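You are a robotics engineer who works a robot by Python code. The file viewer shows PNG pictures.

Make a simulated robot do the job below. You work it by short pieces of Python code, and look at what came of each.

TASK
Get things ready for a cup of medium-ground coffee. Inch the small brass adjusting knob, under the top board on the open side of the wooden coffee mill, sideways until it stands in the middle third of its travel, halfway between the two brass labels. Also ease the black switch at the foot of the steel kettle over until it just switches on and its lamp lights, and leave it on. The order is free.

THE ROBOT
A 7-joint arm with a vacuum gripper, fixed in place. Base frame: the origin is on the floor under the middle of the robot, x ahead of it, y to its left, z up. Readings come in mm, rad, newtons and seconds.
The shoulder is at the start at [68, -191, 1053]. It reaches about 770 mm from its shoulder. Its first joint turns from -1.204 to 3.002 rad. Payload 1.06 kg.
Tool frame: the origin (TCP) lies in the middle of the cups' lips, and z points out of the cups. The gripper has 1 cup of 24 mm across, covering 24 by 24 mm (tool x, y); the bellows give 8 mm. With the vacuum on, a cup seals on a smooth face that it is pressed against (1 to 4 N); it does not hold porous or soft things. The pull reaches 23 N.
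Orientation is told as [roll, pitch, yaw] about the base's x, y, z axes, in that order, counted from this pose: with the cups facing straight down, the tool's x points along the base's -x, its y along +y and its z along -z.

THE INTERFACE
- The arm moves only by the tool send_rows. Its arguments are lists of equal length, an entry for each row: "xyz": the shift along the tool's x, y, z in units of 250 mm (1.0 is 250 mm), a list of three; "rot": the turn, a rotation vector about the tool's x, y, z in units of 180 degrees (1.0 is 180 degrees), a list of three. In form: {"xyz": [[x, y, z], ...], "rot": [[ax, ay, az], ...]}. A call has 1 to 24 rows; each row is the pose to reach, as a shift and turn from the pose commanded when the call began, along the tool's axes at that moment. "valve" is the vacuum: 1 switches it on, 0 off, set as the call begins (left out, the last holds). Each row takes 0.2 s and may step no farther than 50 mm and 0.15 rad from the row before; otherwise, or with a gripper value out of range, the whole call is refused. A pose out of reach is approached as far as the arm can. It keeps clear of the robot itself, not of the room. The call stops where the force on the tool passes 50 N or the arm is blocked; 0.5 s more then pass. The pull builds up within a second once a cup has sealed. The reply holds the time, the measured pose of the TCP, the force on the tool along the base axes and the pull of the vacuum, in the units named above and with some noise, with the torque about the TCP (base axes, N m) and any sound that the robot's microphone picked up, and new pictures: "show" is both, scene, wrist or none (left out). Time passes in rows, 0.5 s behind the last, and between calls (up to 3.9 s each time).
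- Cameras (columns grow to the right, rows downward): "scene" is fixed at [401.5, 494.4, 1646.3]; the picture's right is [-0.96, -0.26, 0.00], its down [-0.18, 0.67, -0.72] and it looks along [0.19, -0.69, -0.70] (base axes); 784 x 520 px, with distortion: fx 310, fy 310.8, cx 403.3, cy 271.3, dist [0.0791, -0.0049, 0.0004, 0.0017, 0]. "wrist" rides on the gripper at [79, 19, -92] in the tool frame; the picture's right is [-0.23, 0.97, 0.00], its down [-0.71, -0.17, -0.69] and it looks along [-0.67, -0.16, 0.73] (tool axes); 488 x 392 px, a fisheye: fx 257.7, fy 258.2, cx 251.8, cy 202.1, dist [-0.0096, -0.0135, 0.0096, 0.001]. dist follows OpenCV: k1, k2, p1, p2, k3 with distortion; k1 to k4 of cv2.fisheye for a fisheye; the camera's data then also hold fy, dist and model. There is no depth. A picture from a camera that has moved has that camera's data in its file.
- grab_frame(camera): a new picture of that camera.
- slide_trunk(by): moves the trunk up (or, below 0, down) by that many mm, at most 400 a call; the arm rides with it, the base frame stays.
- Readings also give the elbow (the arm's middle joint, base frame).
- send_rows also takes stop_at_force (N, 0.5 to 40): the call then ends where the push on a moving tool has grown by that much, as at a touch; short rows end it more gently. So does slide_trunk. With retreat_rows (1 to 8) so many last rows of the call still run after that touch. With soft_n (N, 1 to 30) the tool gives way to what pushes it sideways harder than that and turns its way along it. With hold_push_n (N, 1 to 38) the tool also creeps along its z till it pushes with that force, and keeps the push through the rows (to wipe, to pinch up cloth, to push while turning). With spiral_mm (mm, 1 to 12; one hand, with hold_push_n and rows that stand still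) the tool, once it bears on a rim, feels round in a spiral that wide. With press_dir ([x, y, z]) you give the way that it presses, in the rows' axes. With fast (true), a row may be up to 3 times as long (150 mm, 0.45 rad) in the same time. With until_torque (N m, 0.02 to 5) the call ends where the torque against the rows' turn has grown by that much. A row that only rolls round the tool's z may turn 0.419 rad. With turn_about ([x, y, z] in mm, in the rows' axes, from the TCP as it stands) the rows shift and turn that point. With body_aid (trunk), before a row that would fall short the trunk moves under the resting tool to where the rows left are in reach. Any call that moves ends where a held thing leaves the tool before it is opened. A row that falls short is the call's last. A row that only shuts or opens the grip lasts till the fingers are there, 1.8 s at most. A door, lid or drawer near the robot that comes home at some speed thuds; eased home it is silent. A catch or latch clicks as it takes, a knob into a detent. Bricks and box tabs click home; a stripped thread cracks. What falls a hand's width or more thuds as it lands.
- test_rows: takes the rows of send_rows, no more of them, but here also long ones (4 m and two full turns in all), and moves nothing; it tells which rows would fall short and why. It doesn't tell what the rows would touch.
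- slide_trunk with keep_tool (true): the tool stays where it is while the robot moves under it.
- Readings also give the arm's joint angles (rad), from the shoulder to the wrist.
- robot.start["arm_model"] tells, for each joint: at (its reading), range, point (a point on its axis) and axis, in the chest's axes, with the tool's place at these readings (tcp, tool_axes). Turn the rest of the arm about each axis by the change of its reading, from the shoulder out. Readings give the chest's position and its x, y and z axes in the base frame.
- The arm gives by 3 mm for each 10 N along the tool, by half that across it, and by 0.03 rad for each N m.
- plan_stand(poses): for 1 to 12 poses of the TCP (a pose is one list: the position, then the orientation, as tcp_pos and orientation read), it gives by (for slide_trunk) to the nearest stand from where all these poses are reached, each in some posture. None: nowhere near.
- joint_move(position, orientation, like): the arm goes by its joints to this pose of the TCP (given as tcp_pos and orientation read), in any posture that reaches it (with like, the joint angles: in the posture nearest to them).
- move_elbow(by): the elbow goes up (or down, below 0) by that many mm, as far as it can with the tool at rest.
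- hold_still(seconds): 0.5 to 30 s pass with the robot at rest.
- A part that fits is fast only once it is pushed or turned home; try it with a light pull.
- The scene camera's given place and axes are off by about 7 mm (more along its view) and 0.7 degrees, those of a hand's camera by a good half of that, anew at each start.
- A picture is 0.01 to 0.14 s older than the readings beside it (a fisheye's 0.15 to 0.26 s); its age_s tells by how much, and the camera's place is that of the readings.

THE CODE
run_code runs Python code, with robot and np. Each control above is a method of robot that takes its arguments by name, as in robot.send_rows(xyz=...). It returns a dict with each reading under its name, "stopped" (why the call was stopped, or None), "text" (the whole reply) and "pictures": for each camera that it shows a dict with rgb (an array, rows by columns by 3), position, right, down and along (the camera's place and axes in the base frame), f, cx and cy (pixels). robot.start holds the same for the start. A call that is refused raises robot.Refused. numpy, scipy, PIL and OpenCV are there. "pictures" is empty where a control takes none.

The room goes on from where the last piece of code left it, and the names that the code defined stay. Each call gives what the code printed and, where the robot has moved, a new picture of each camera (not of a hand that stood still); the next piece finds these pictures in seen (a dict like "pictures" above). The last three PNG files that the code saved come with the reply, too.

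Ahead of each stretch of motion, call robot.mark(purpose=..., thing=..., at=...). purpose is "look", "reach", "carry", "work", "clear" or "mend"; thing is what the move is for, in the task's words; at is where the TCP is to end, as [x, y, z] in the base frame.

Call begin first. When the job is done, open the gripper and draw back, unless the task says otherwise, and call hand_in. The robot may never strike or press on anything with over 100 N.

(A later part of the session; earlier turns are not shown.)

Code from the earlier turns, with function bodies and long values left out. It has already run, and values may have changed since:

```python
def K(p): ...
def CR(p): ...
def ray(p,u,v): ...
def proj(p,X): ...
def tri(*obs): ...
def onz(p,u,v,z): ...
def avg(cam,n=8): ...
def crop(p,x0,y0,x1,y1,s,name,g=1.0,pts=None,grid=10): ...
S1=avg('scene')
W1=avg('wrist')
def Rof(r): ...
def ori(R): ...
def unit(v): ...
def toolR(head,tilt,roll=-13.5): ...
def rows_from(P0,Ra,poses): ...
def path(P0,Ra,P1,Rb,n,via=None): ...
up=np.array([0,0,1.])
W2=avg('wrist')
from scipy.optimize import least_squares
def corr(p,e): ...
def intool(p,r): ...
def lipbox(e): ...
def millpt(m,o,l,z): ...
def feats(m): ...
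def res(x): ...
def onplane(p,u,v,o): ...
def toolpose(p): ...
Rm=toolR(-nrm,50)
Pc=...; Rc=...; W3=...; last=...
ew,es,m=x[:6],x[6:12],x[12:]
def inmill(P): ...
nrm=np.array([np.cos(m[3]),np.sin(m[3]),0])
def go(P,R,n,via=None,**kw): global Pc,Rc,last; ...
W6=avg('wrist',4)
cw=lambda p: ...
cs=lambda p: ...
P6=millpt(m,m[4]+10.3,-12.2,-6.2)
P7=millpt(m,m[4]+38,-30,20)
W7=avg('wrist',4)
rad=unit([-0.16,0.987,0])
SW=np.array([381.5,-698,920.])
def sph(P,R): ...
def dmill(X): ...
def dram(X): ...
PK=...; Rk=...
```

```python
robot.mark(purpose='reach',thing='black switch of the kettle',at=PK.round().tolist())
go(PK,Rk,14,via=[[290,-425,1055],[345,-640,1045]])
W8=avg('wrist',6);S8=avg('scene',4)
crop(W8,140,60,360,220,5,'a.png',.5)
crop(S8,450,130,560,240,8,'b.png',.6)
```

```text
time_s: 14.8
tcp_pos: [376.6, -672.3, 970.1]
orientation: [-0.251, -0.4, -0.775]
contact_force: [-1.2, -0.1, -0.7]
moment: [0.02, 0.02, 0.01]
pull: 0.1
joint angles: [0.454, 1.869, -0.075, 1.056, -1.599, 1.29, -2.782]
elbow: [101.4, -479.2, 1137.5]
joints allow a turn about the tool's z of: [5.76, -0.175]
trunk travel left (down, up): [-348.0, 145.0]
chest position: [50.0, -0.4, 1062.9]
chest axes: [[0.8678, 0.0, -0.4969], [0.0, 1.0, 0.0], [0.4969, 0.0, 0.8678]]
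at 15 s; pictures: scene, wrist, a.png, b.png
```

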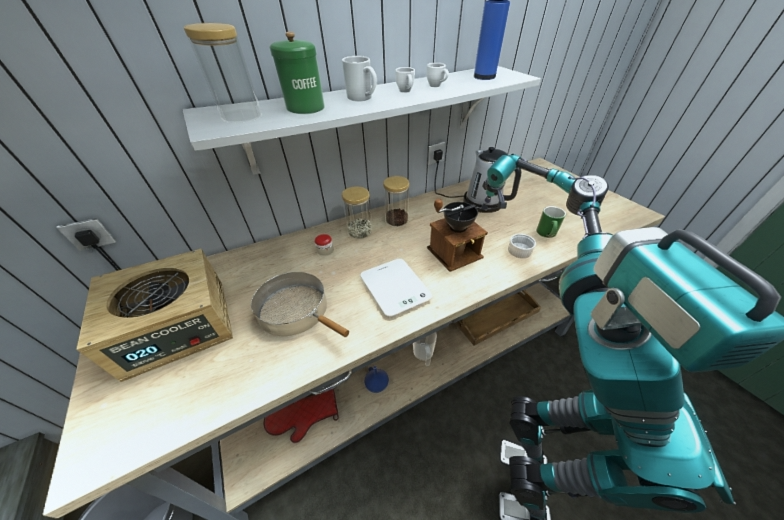

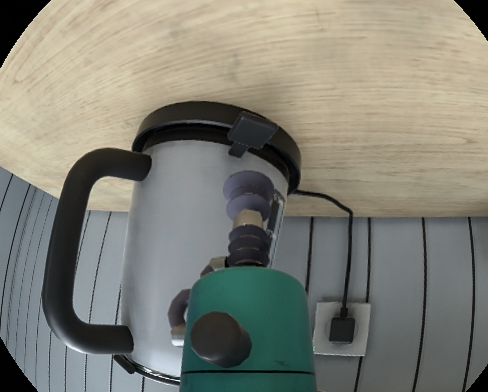

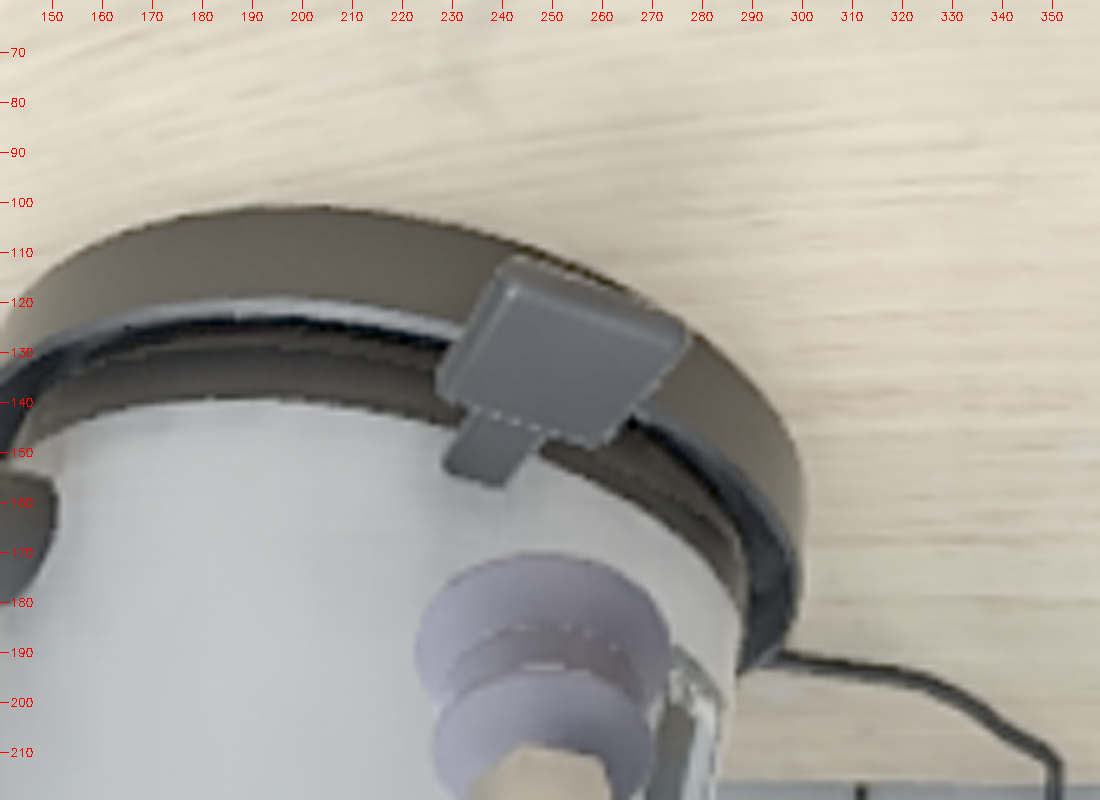

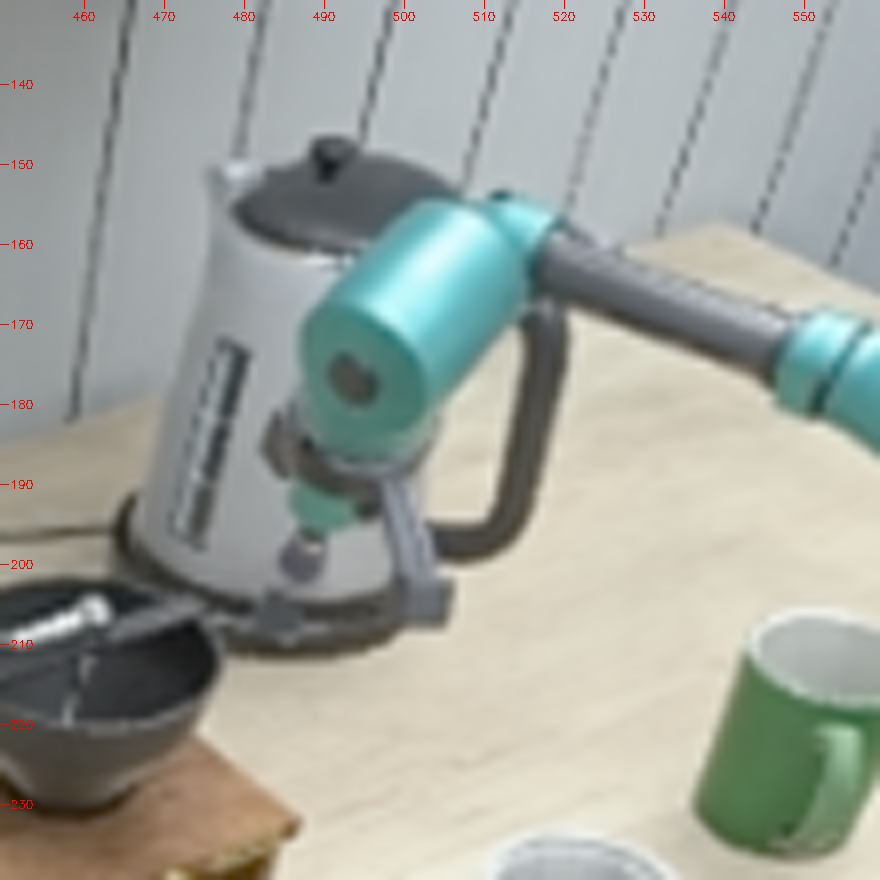

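```python
def pad(k,r,s,h=0):
    # k: centre xyz, azimuth, slope, half-length, half-width
    a=np.array([np.cos(k[3])*np.cos(k[4]),np.sin(k[3])*np.cos(k[4]),np.sin(k[4])]);b=np.array([np.sin(k[3]),-np.cos(k[3]),0]);c=np.cross(b,a)
    return np.array(k[:3])+a*r+b*s+c*h
def kf(k): return dict(oh=pad(k,k[5],-k[6]),os=pad(k,k[5],k[6]),ih=pad(k,-k[5],-k[6]),is_=pad(k,-k[5],k[6]),neck=pad(k,-k[7],0,k[8]))
KO=[(W8,'oh',241.5,116),(W8,'os',278,129.5),(W8,'ih',227.5,139.5),(W8,'is_',260.5,149),(W8,'neck',234,156),
(W1,'oh',97.5,190.7),(W1,'os',104,197.7),(W1,'ih',91.5,194.5),(W1,'is_',98,202),(W1,'neck',90.2,199.2),
(W2,'oh',125.5,142.3),(W2,'os',139.7,143.7),(W2,'ih',122,147),(W2,'is_',137,148.5),(W2,'neck',126.3,151.3),
(W3,'oh',110,135.3),(W3,'os',124.3,136),(W3,'ih',106.7,139.5),(W3,'is_',121.5,140),(W3,'neck',112.3,142),
(W6,'oh',92,142),(W6,'os',107,142.3),(W6,'ih',90.3,146),(W6,'is_',105,146.3),(W6,'neck',96.5,148.2),
(S1,'neck',483.7,203.2),(S1,'ih',487,205),(S1,'is_',481.2,205.3),(S1,'oh',487.5,209.3),(S1,'os',481.5,209.5)]
def kres(k):
    F=kf(k);r=[];ims=[W8,W1,W2,W3,W6,S1]
    for p,n,u,v in KO:
        i=[q is p for q in ims].index(True)
        r+=list((proj(cs(p) if p is S1 else cw(p),F[n])[0]+k[9+2*i:11+2*i]-[u,v])/.5)
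    return np.r_[r,k[9:]/1.2,k[8]/1.5]
s2=least_squares(kres,np.r_[SW,1.73,0,13,13,28,0,np.zeros(12)],x_scale='jac');k=s2.x
print(k,np.sqrt(np.diag(np.linalg.inv(s2.jac.T@s2.jac)))[:9],s2.fun.round(1),sep='\n');print(kf(k))
crop(W8,110,90,310,215,6,'a.png',.4,pts=proj(cw(W8),list(kf(k).values())))
crop(W8,30,90,330,392,3,'b.png',.6,grid=0)
```

```text
[ 384.931 -696.101  919.836    1.651   -0.073   12.835   12.48    32.429
   -1.296   -0.714   -0.589   -0.295   -0.836    0.362   -0.234   -0.051
    0.735    0.89     0.484    0.949    0.198]
[0.965 2.151 1.352 0.01  0.022 0.491 0.196 1.401 0.799]
[-0.7 -0.2 -0.4 -0.3 -0.3 -1.6  0.1  1.3  1.5  0.9  1.7  0.4  0.8  1.1
 -0.1 -0.7 -1.1 -1.5 -1.2  1.   1.1 -0.2 -0.2  0.8  1.2  0.2 -2.9  0.6
  0.6 -1.4 -1.  -0.1  0.8 -0.2  0.6  0.  -0.3  0.1 -0.1 -0.1 -0.3  0.1
  0.2  0.2  0.3 -0.  -0.3 -0.1 -0.1 -0.3  1.2 -0.4  0.4  1.5 -0.  -0.2
 -0.8  0.3 -1.1 -1.3 -0.6 -0.5 -0.2 -0.7  0.3 -0.2 -0.   0.6  0.7  0.4
  0.8  0.2 -0.9]
{'oh': array([ 371.47 , -684.335,  918.906]), 'os': array([ 396.352, -682.346,  918.906]), 'ih': array([ 373.51 , -709.856,  920.767]), 'is_': array([ 398.392, -707.867,  920.767]), 'neck': array([ 387.516, -728.435,  920.894])}
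at 15 s; pictures: a.png, b.png
```

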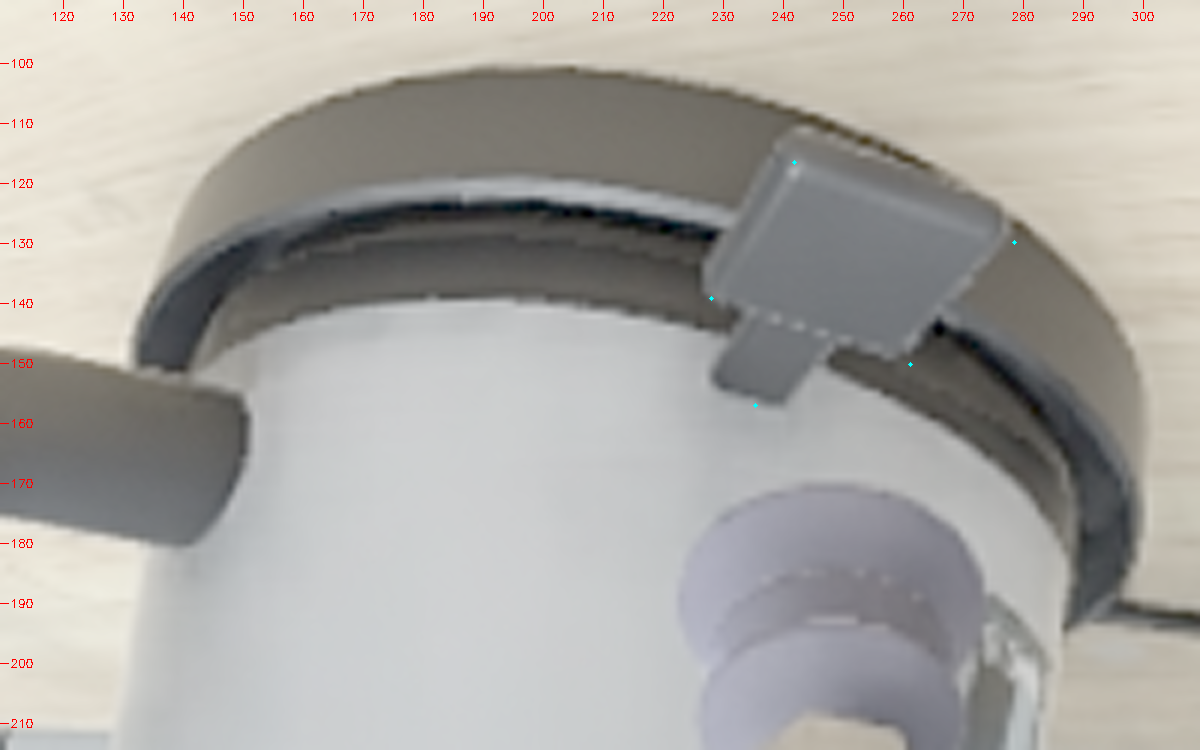

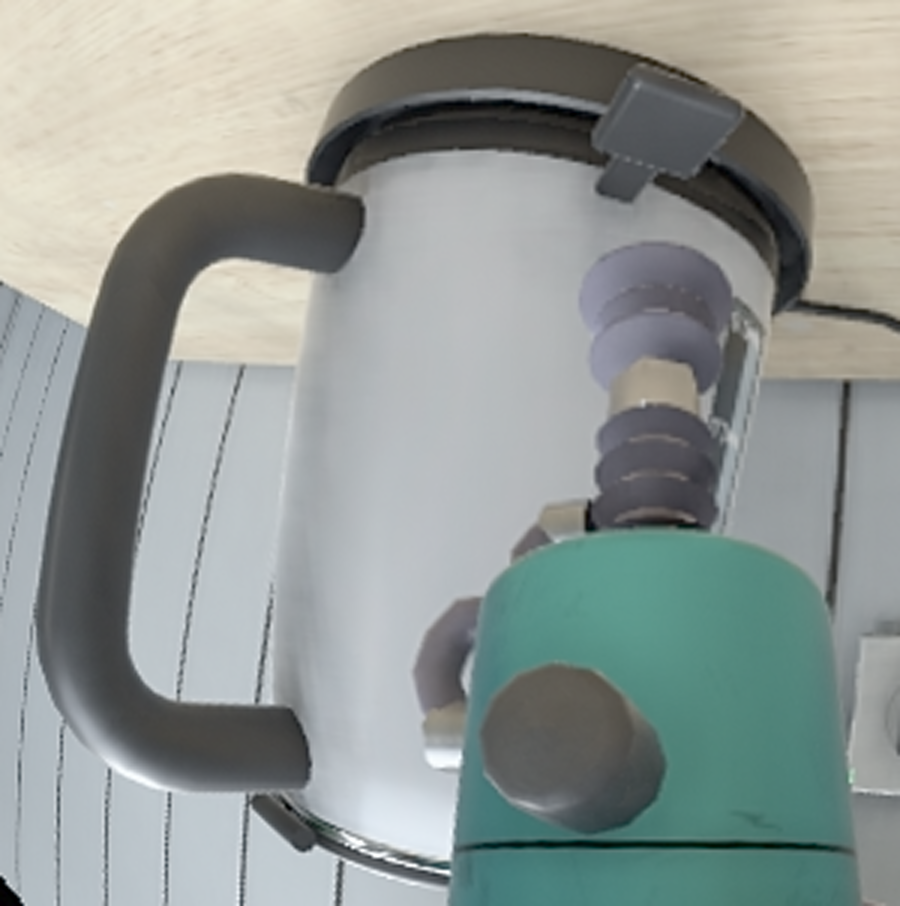

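```python
Rk2=toolR([0.2,-0.98],23,-29)
PA=pad(k,-2,0)+up*8
robot.mark(purpose='reach',thing='black switch of the kettle',at=PA.round().tolist())
go(PA,Rk2,6,via=[PA+up*15],stop_at_force=4)
if not last['stopped']:
    W9=avg('wrist',3);crop(W9,130,120,330,250,5,'a.png',.5)
    PB=PA-up*12
    robot.mark(purpose='work',thing='black switch of the kettle',at=PB.round().tolist())
    go(PB,Rk2,8,stop_at_force=6)
W10=avg('wrist',4);S10=avg('scene',4)
crop(W10,130,120,330,250,5,'b.png',.5,pts=proj(cw(W10),list(kf(k).values())))
crop(S10,450,130,560,240,8,'c.png',.7)
```

```text
time_s: 17.3
tcp_pos: [384.5, -698.3, 930.0]
orientation: [-0.2, -0.349, -0.831]
contact_force: [-0.5, 0.7, -0.5]
moment: [0.0, 0.02, 0.02]
pull: 0.2
joint angles: [0.054, 1.868, 0.124, 0.826, -1.403, 1.196, -2.889]
elbow: [134.3, -478.9, 1122.5]
joints allow a turn about the tool's z of: [5.934, 0.0]
trunk travel left (down, up): [-348.0, 145.0]
chest position: [50.0, -0.4, 1062.9]
chest axes: [[0.8678, 0.0, -0.4969], [0.0, 1.0, 0.0], [0.4969, 0.0, 0.8678]]
time_s: 19.2
tcp_pos: [385.6, -698.4, 917.8]
orientation: [-0.2, -0.348, -0.828]
contact_force: [-0.6, -0.9, 0.8]
moment: [-0.04, 0.02, 0.0]
pull: 0.0
joint angles: [0.012, 1.862, 0.131, 0.824, -1.389, 1.166, -2.885]
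elbow: [139.5, -478.2, 1117.5]
joints allow a turn about the tool's z of: [5.934, 0.0]
trunk travel left (down, up): [-348.0, 145.0]
chest position: [50.0, -0.4, 1062.8]
chest axes: [[0.8678, 0.0, -0.4969], [0.0, 1.0, 0.0], [0.4969, 0.0, 0.8678]]
heard: click
at 19 s; pictures: scene, wrist, a.png, b.png, c.png
```

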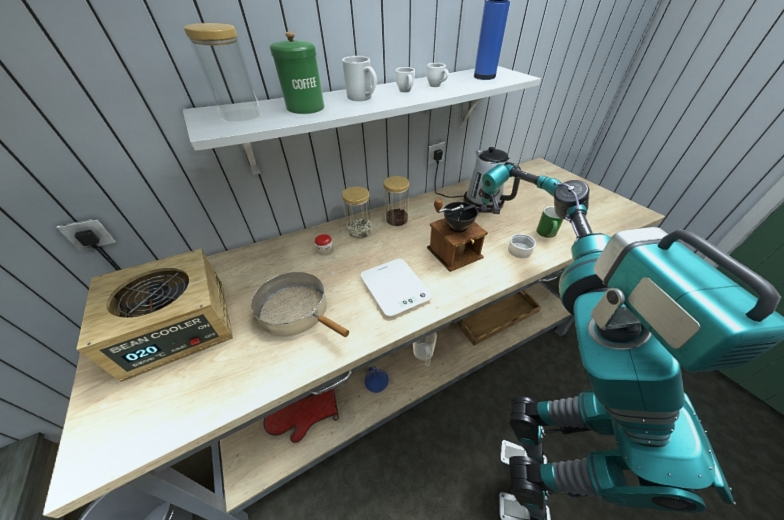

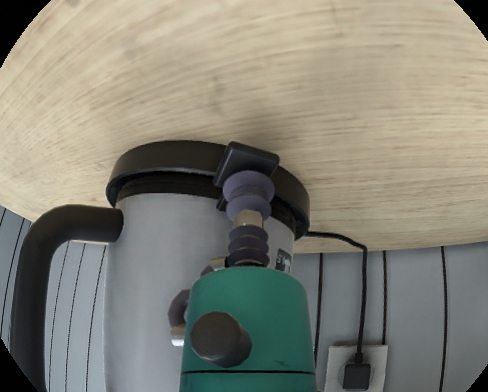

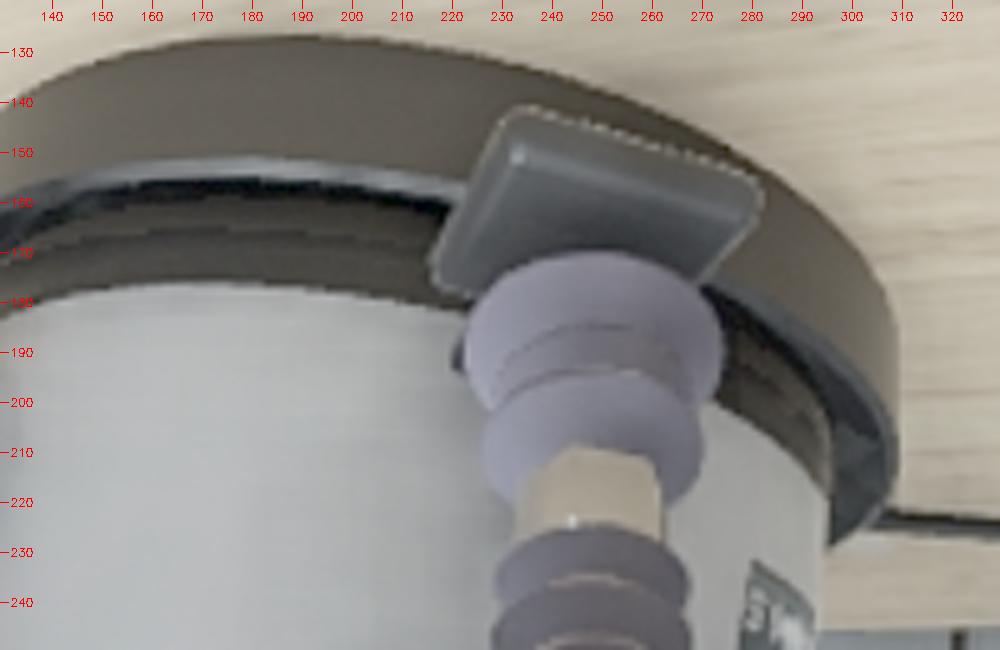

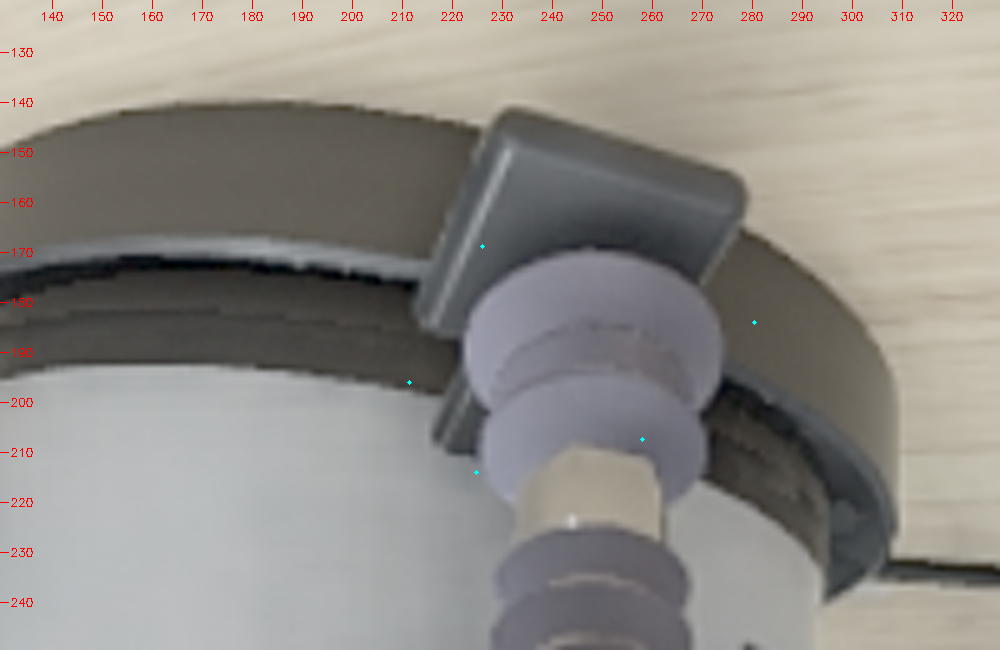

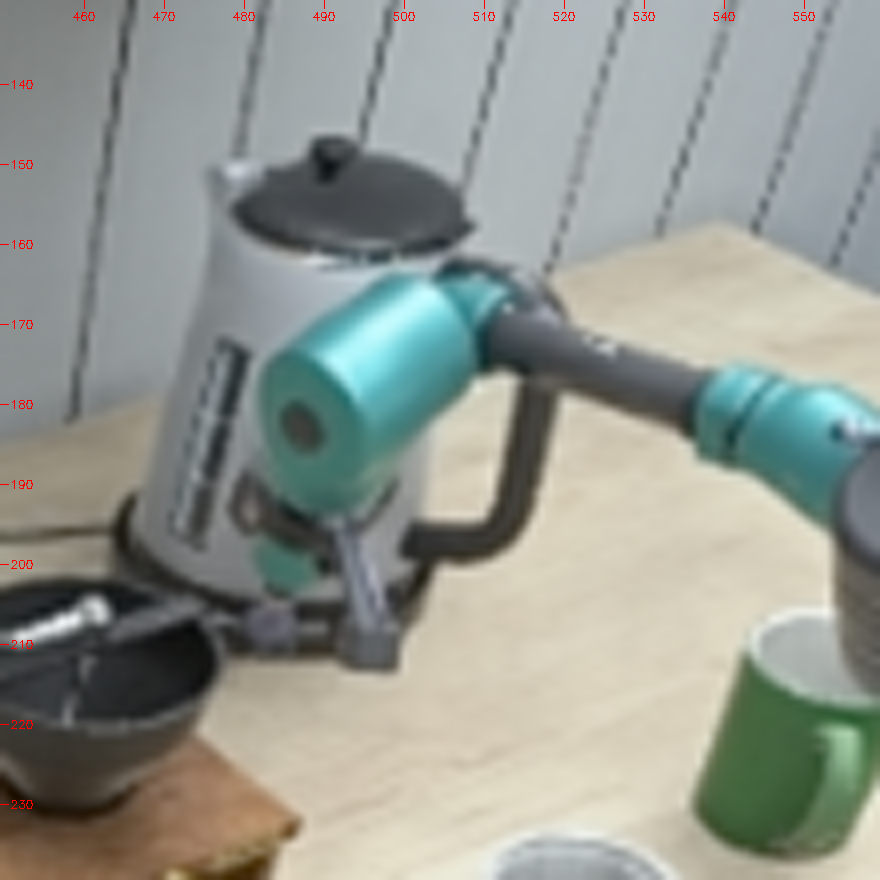

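```python
W11=avg('wrist',6);S11=avg('scene',8)
crop(W11,0,120,330,392,3,'a.png',.8,grid=20)
d=dict(S11);d['rgb']=128+2*(S11['rgb']-S1['rgb']);crop(d,450,130,560,240,8,'b.png',1)
crop(S11,450,130,560,240,8,'c.png',1)
for sl in(-.2,-.25,-.3,-.35):
    kk=k.copy();H=pad(k,-k[7],0);kk[4]=sl;kk[:3]=H+(pad(kk,k[7],0)-kk[:3])
    print(sl,proj(cw(W11),[kf(kk)[n] for n in('oh','os','ih')]).round(1).tolist(),kk[:3])
```

```text
-0.2 [[227.4, 158.3], [280.2, 173.6], [212.0, 191.8]] [ 384.976 -696.66   915.744]
-0.25 [[227.8, 154.6], [279.9, 169.9], [212.2, 190.2]] [ 385.005 -697.021  914.164]
-0.3 [[228.1, 151.3], [279.5, 166.5], [212.4, 188.8]] [ 385.04  -697.46   912.603]
-0.35 [[228.4, 148.2], [279.0, 163.4], [212.6, 187.4]] [ 385.081 -697.976  911.067]
at 19 s; pictures: a.png, b.png, c.png
```

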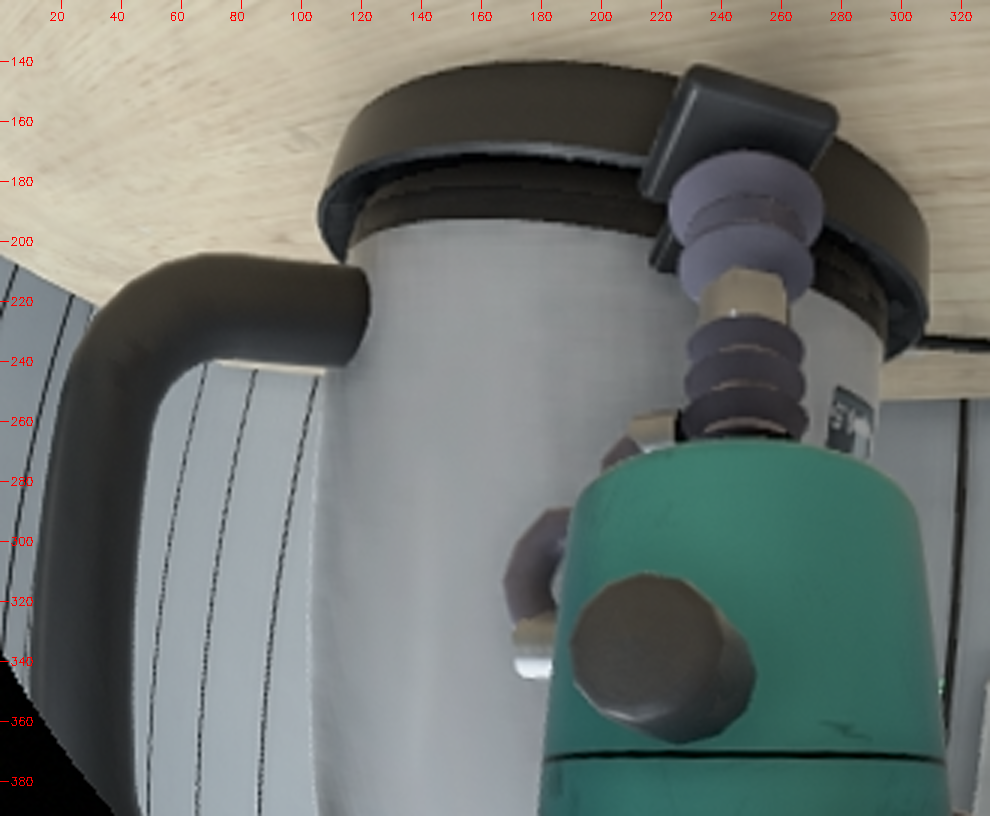

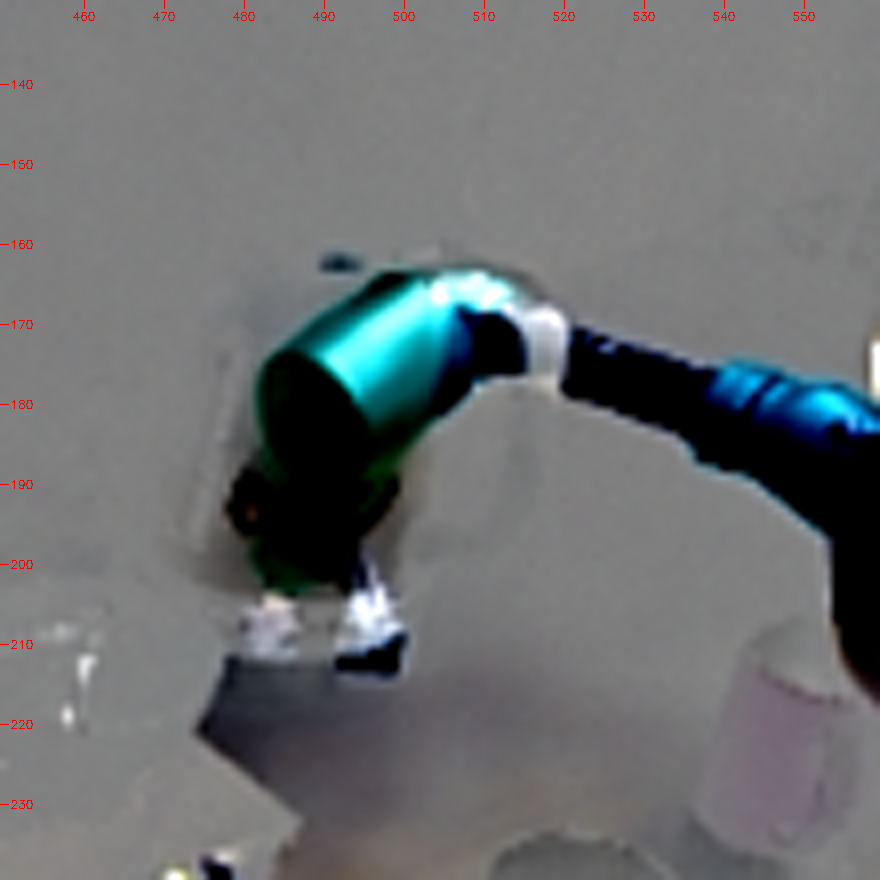

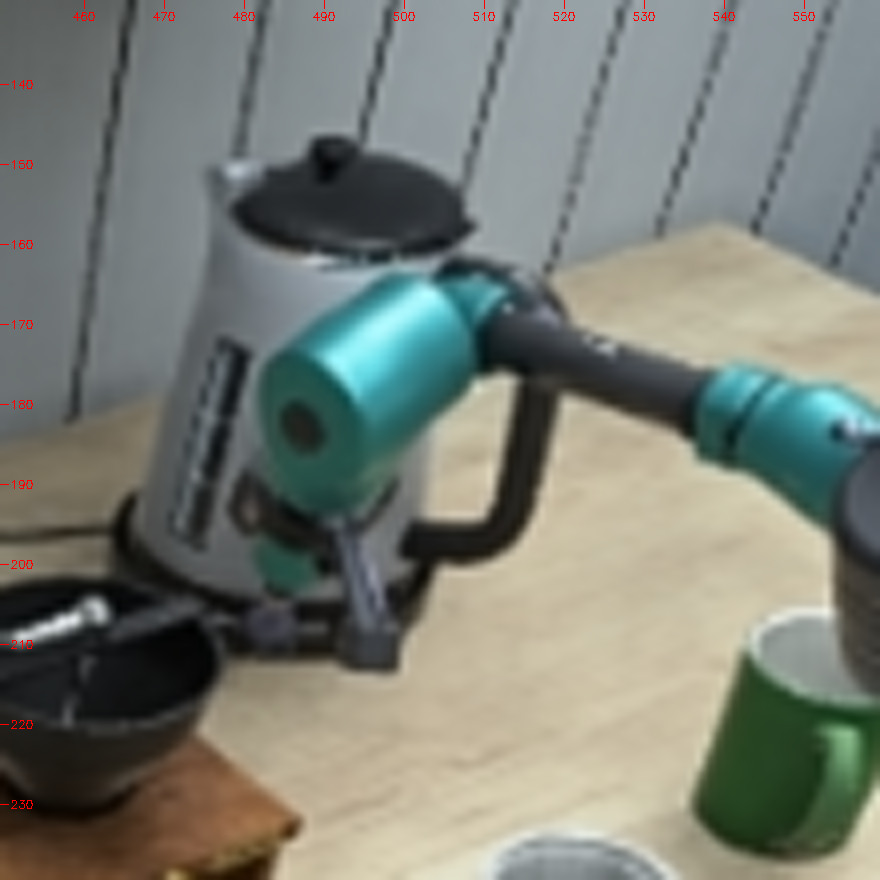

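```python
PC=np.array([365,-655,985.])
robot.mark(purpose='clear',thing='black switch of the kettle',at=PC.tolist())
go(PC,Rk,7,via=[Pc-Rk2[:,2]*35])
W12=avg('wrist',6);S12=avg('scene',8)
crop(W12,60,70,330,330,4,'a.png',.6,grid=20)
d=dict(S12);d['rgb']=128+3*(S12['rgb']-S1['rgb']);crop(d,450,130,560,240,8,'b.png',1)
crop(S12,450,130,560,240,8,'c.png',.7)
```

```text
time_s: 20.9
tcp_pos: [365.7, -654.5, 987.7]
orientation: [-0.246, -0.405, -0.779]
contact_force: [-0.2, 0.5, 0.3]
moment: [0.02, 0.0, 0.01]
pull: 0.0
joint angles: [0.675, 1.869, -0.192, 1.175, -1.66, 1.368, -2.726]
elbow: [84.3, -484.0, 1138.0]
joints allow a turn about the tool's z of: [5.76, -0.175]
trunk travel left (down, up): [-348.0, 145.0]
chest position: [49.8, -0.4, 1061.2]
chest axes: [[0.8672, 0.0, -0.4979], [0.0, 1.0, -0.0001], [0.4979, 0.0, 0.8672]]
at 21 s; pictures: scene, wrist, a.png, b.png, c.png
```

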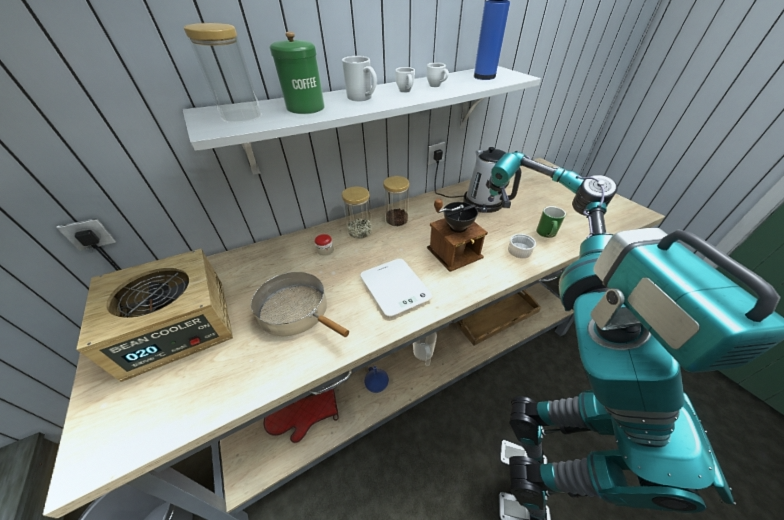

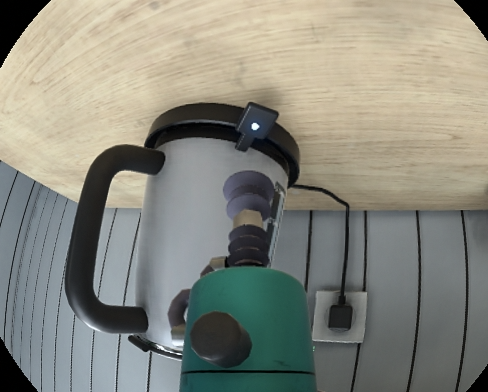

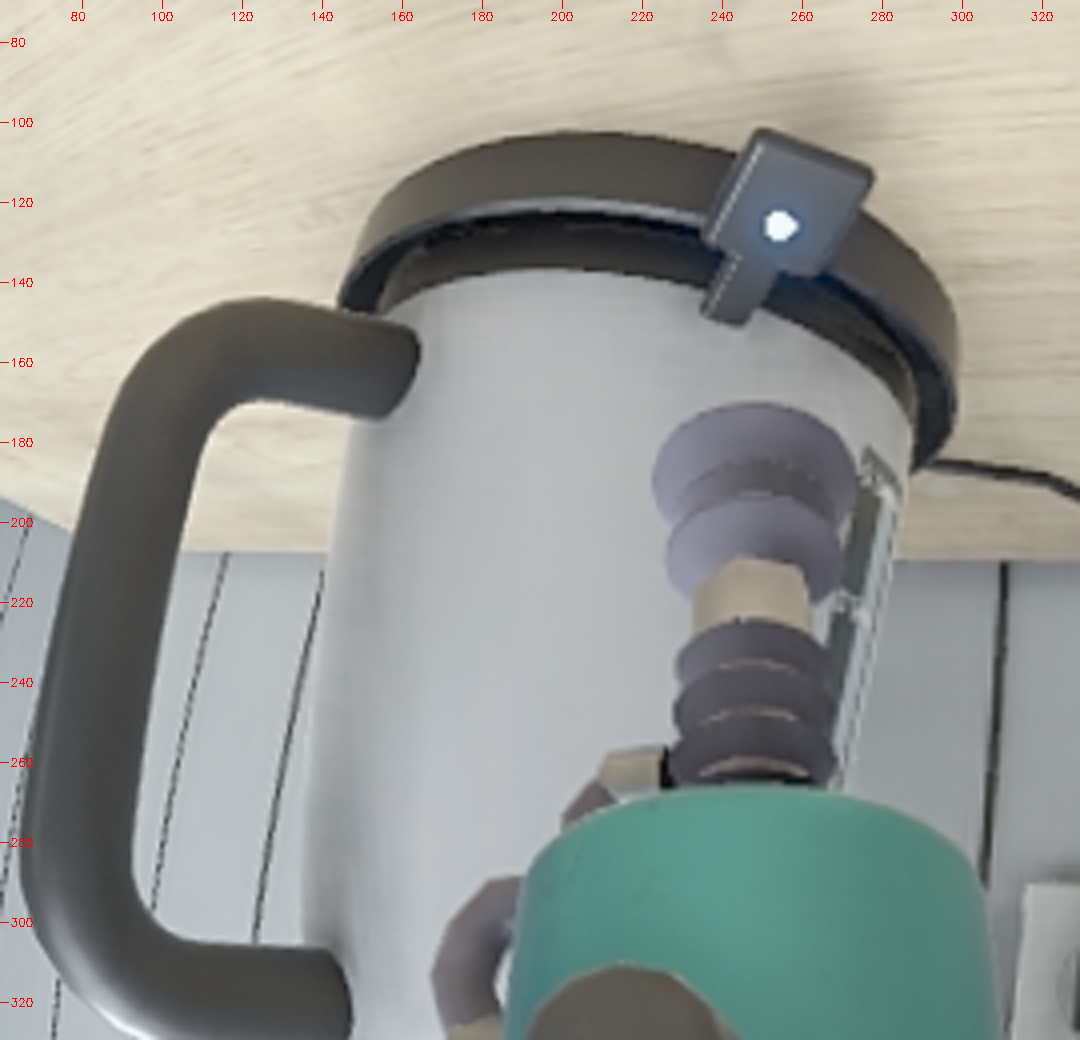

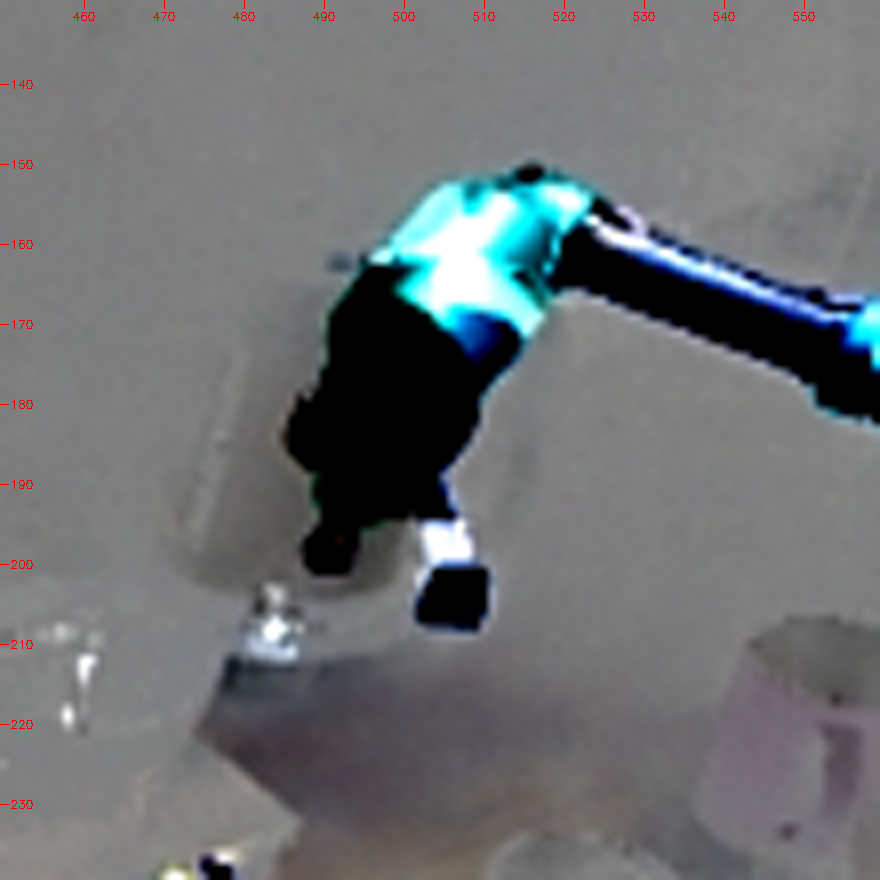

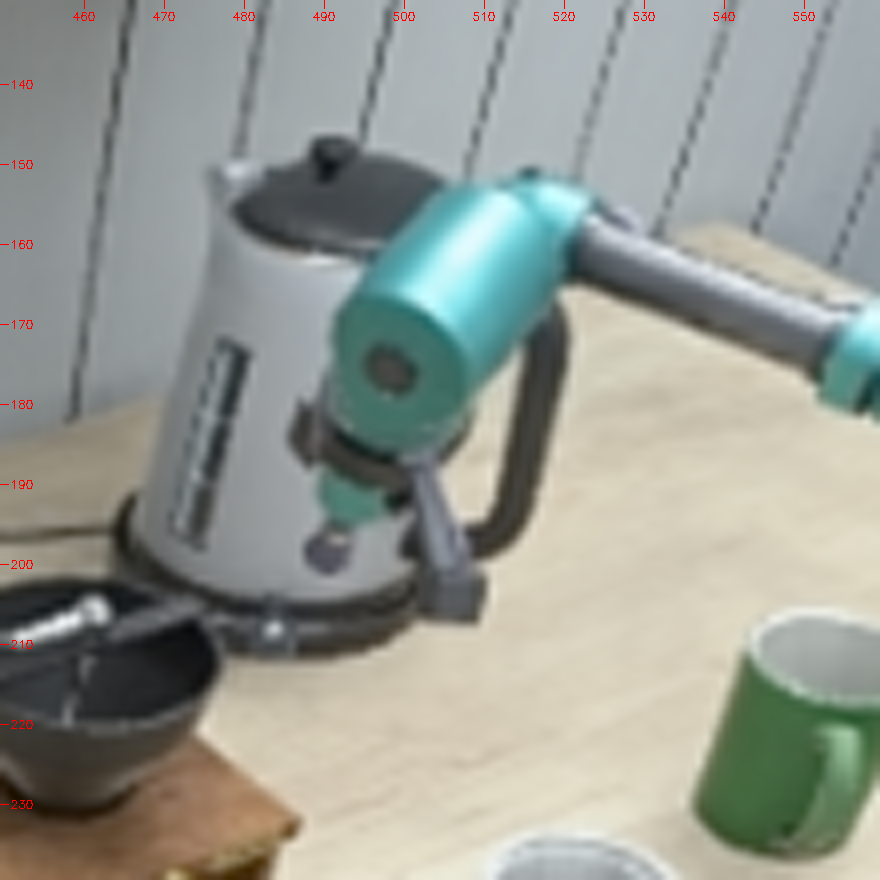

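```python
crop(S12,440,215,500,275,14,'a.png',.8,pts=proj(cs(S12),[millpt(m,m[9],l,m[11]) for l in(-18,0,18)]))
d=dict(S12);d['rgb']=128+2*(S12['rgb']-S1['rgb']);crop(d,200,0,700,420,2,'b.png',1,grid=0)
```

```text
at 21 s; pictures: a.png, b.png
```

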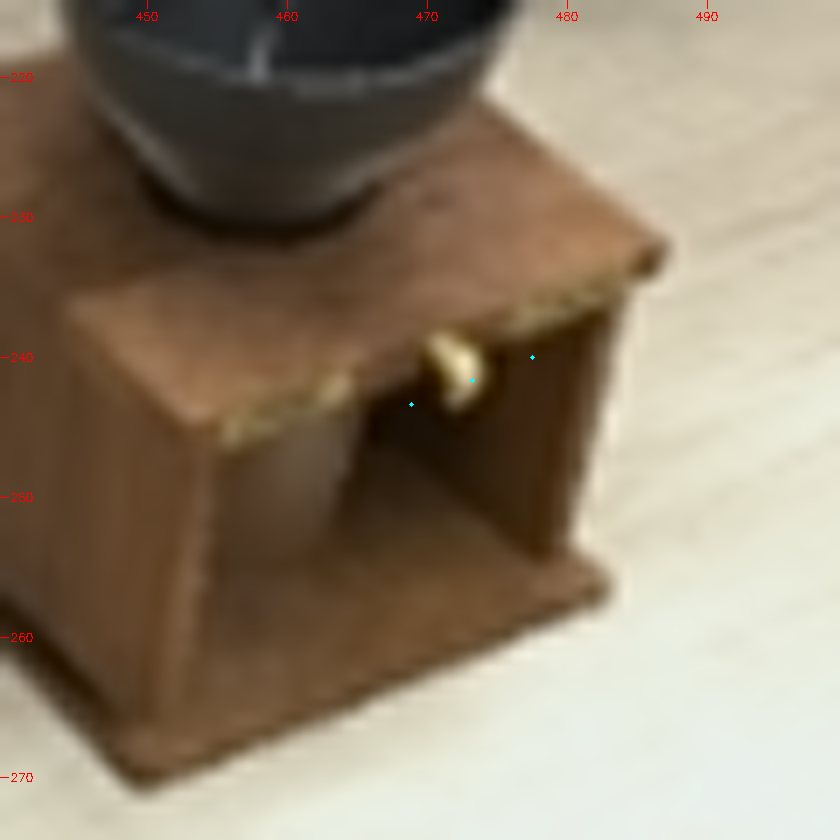

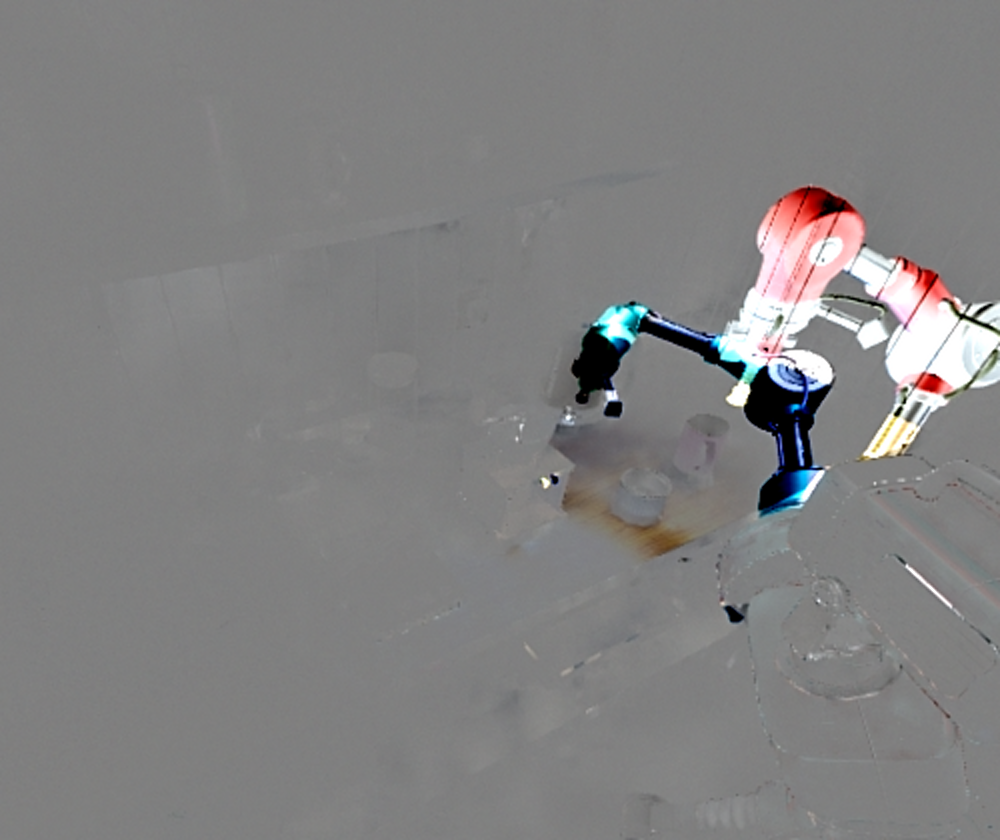

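Request:
hand_in()

```text
Handed in.
```

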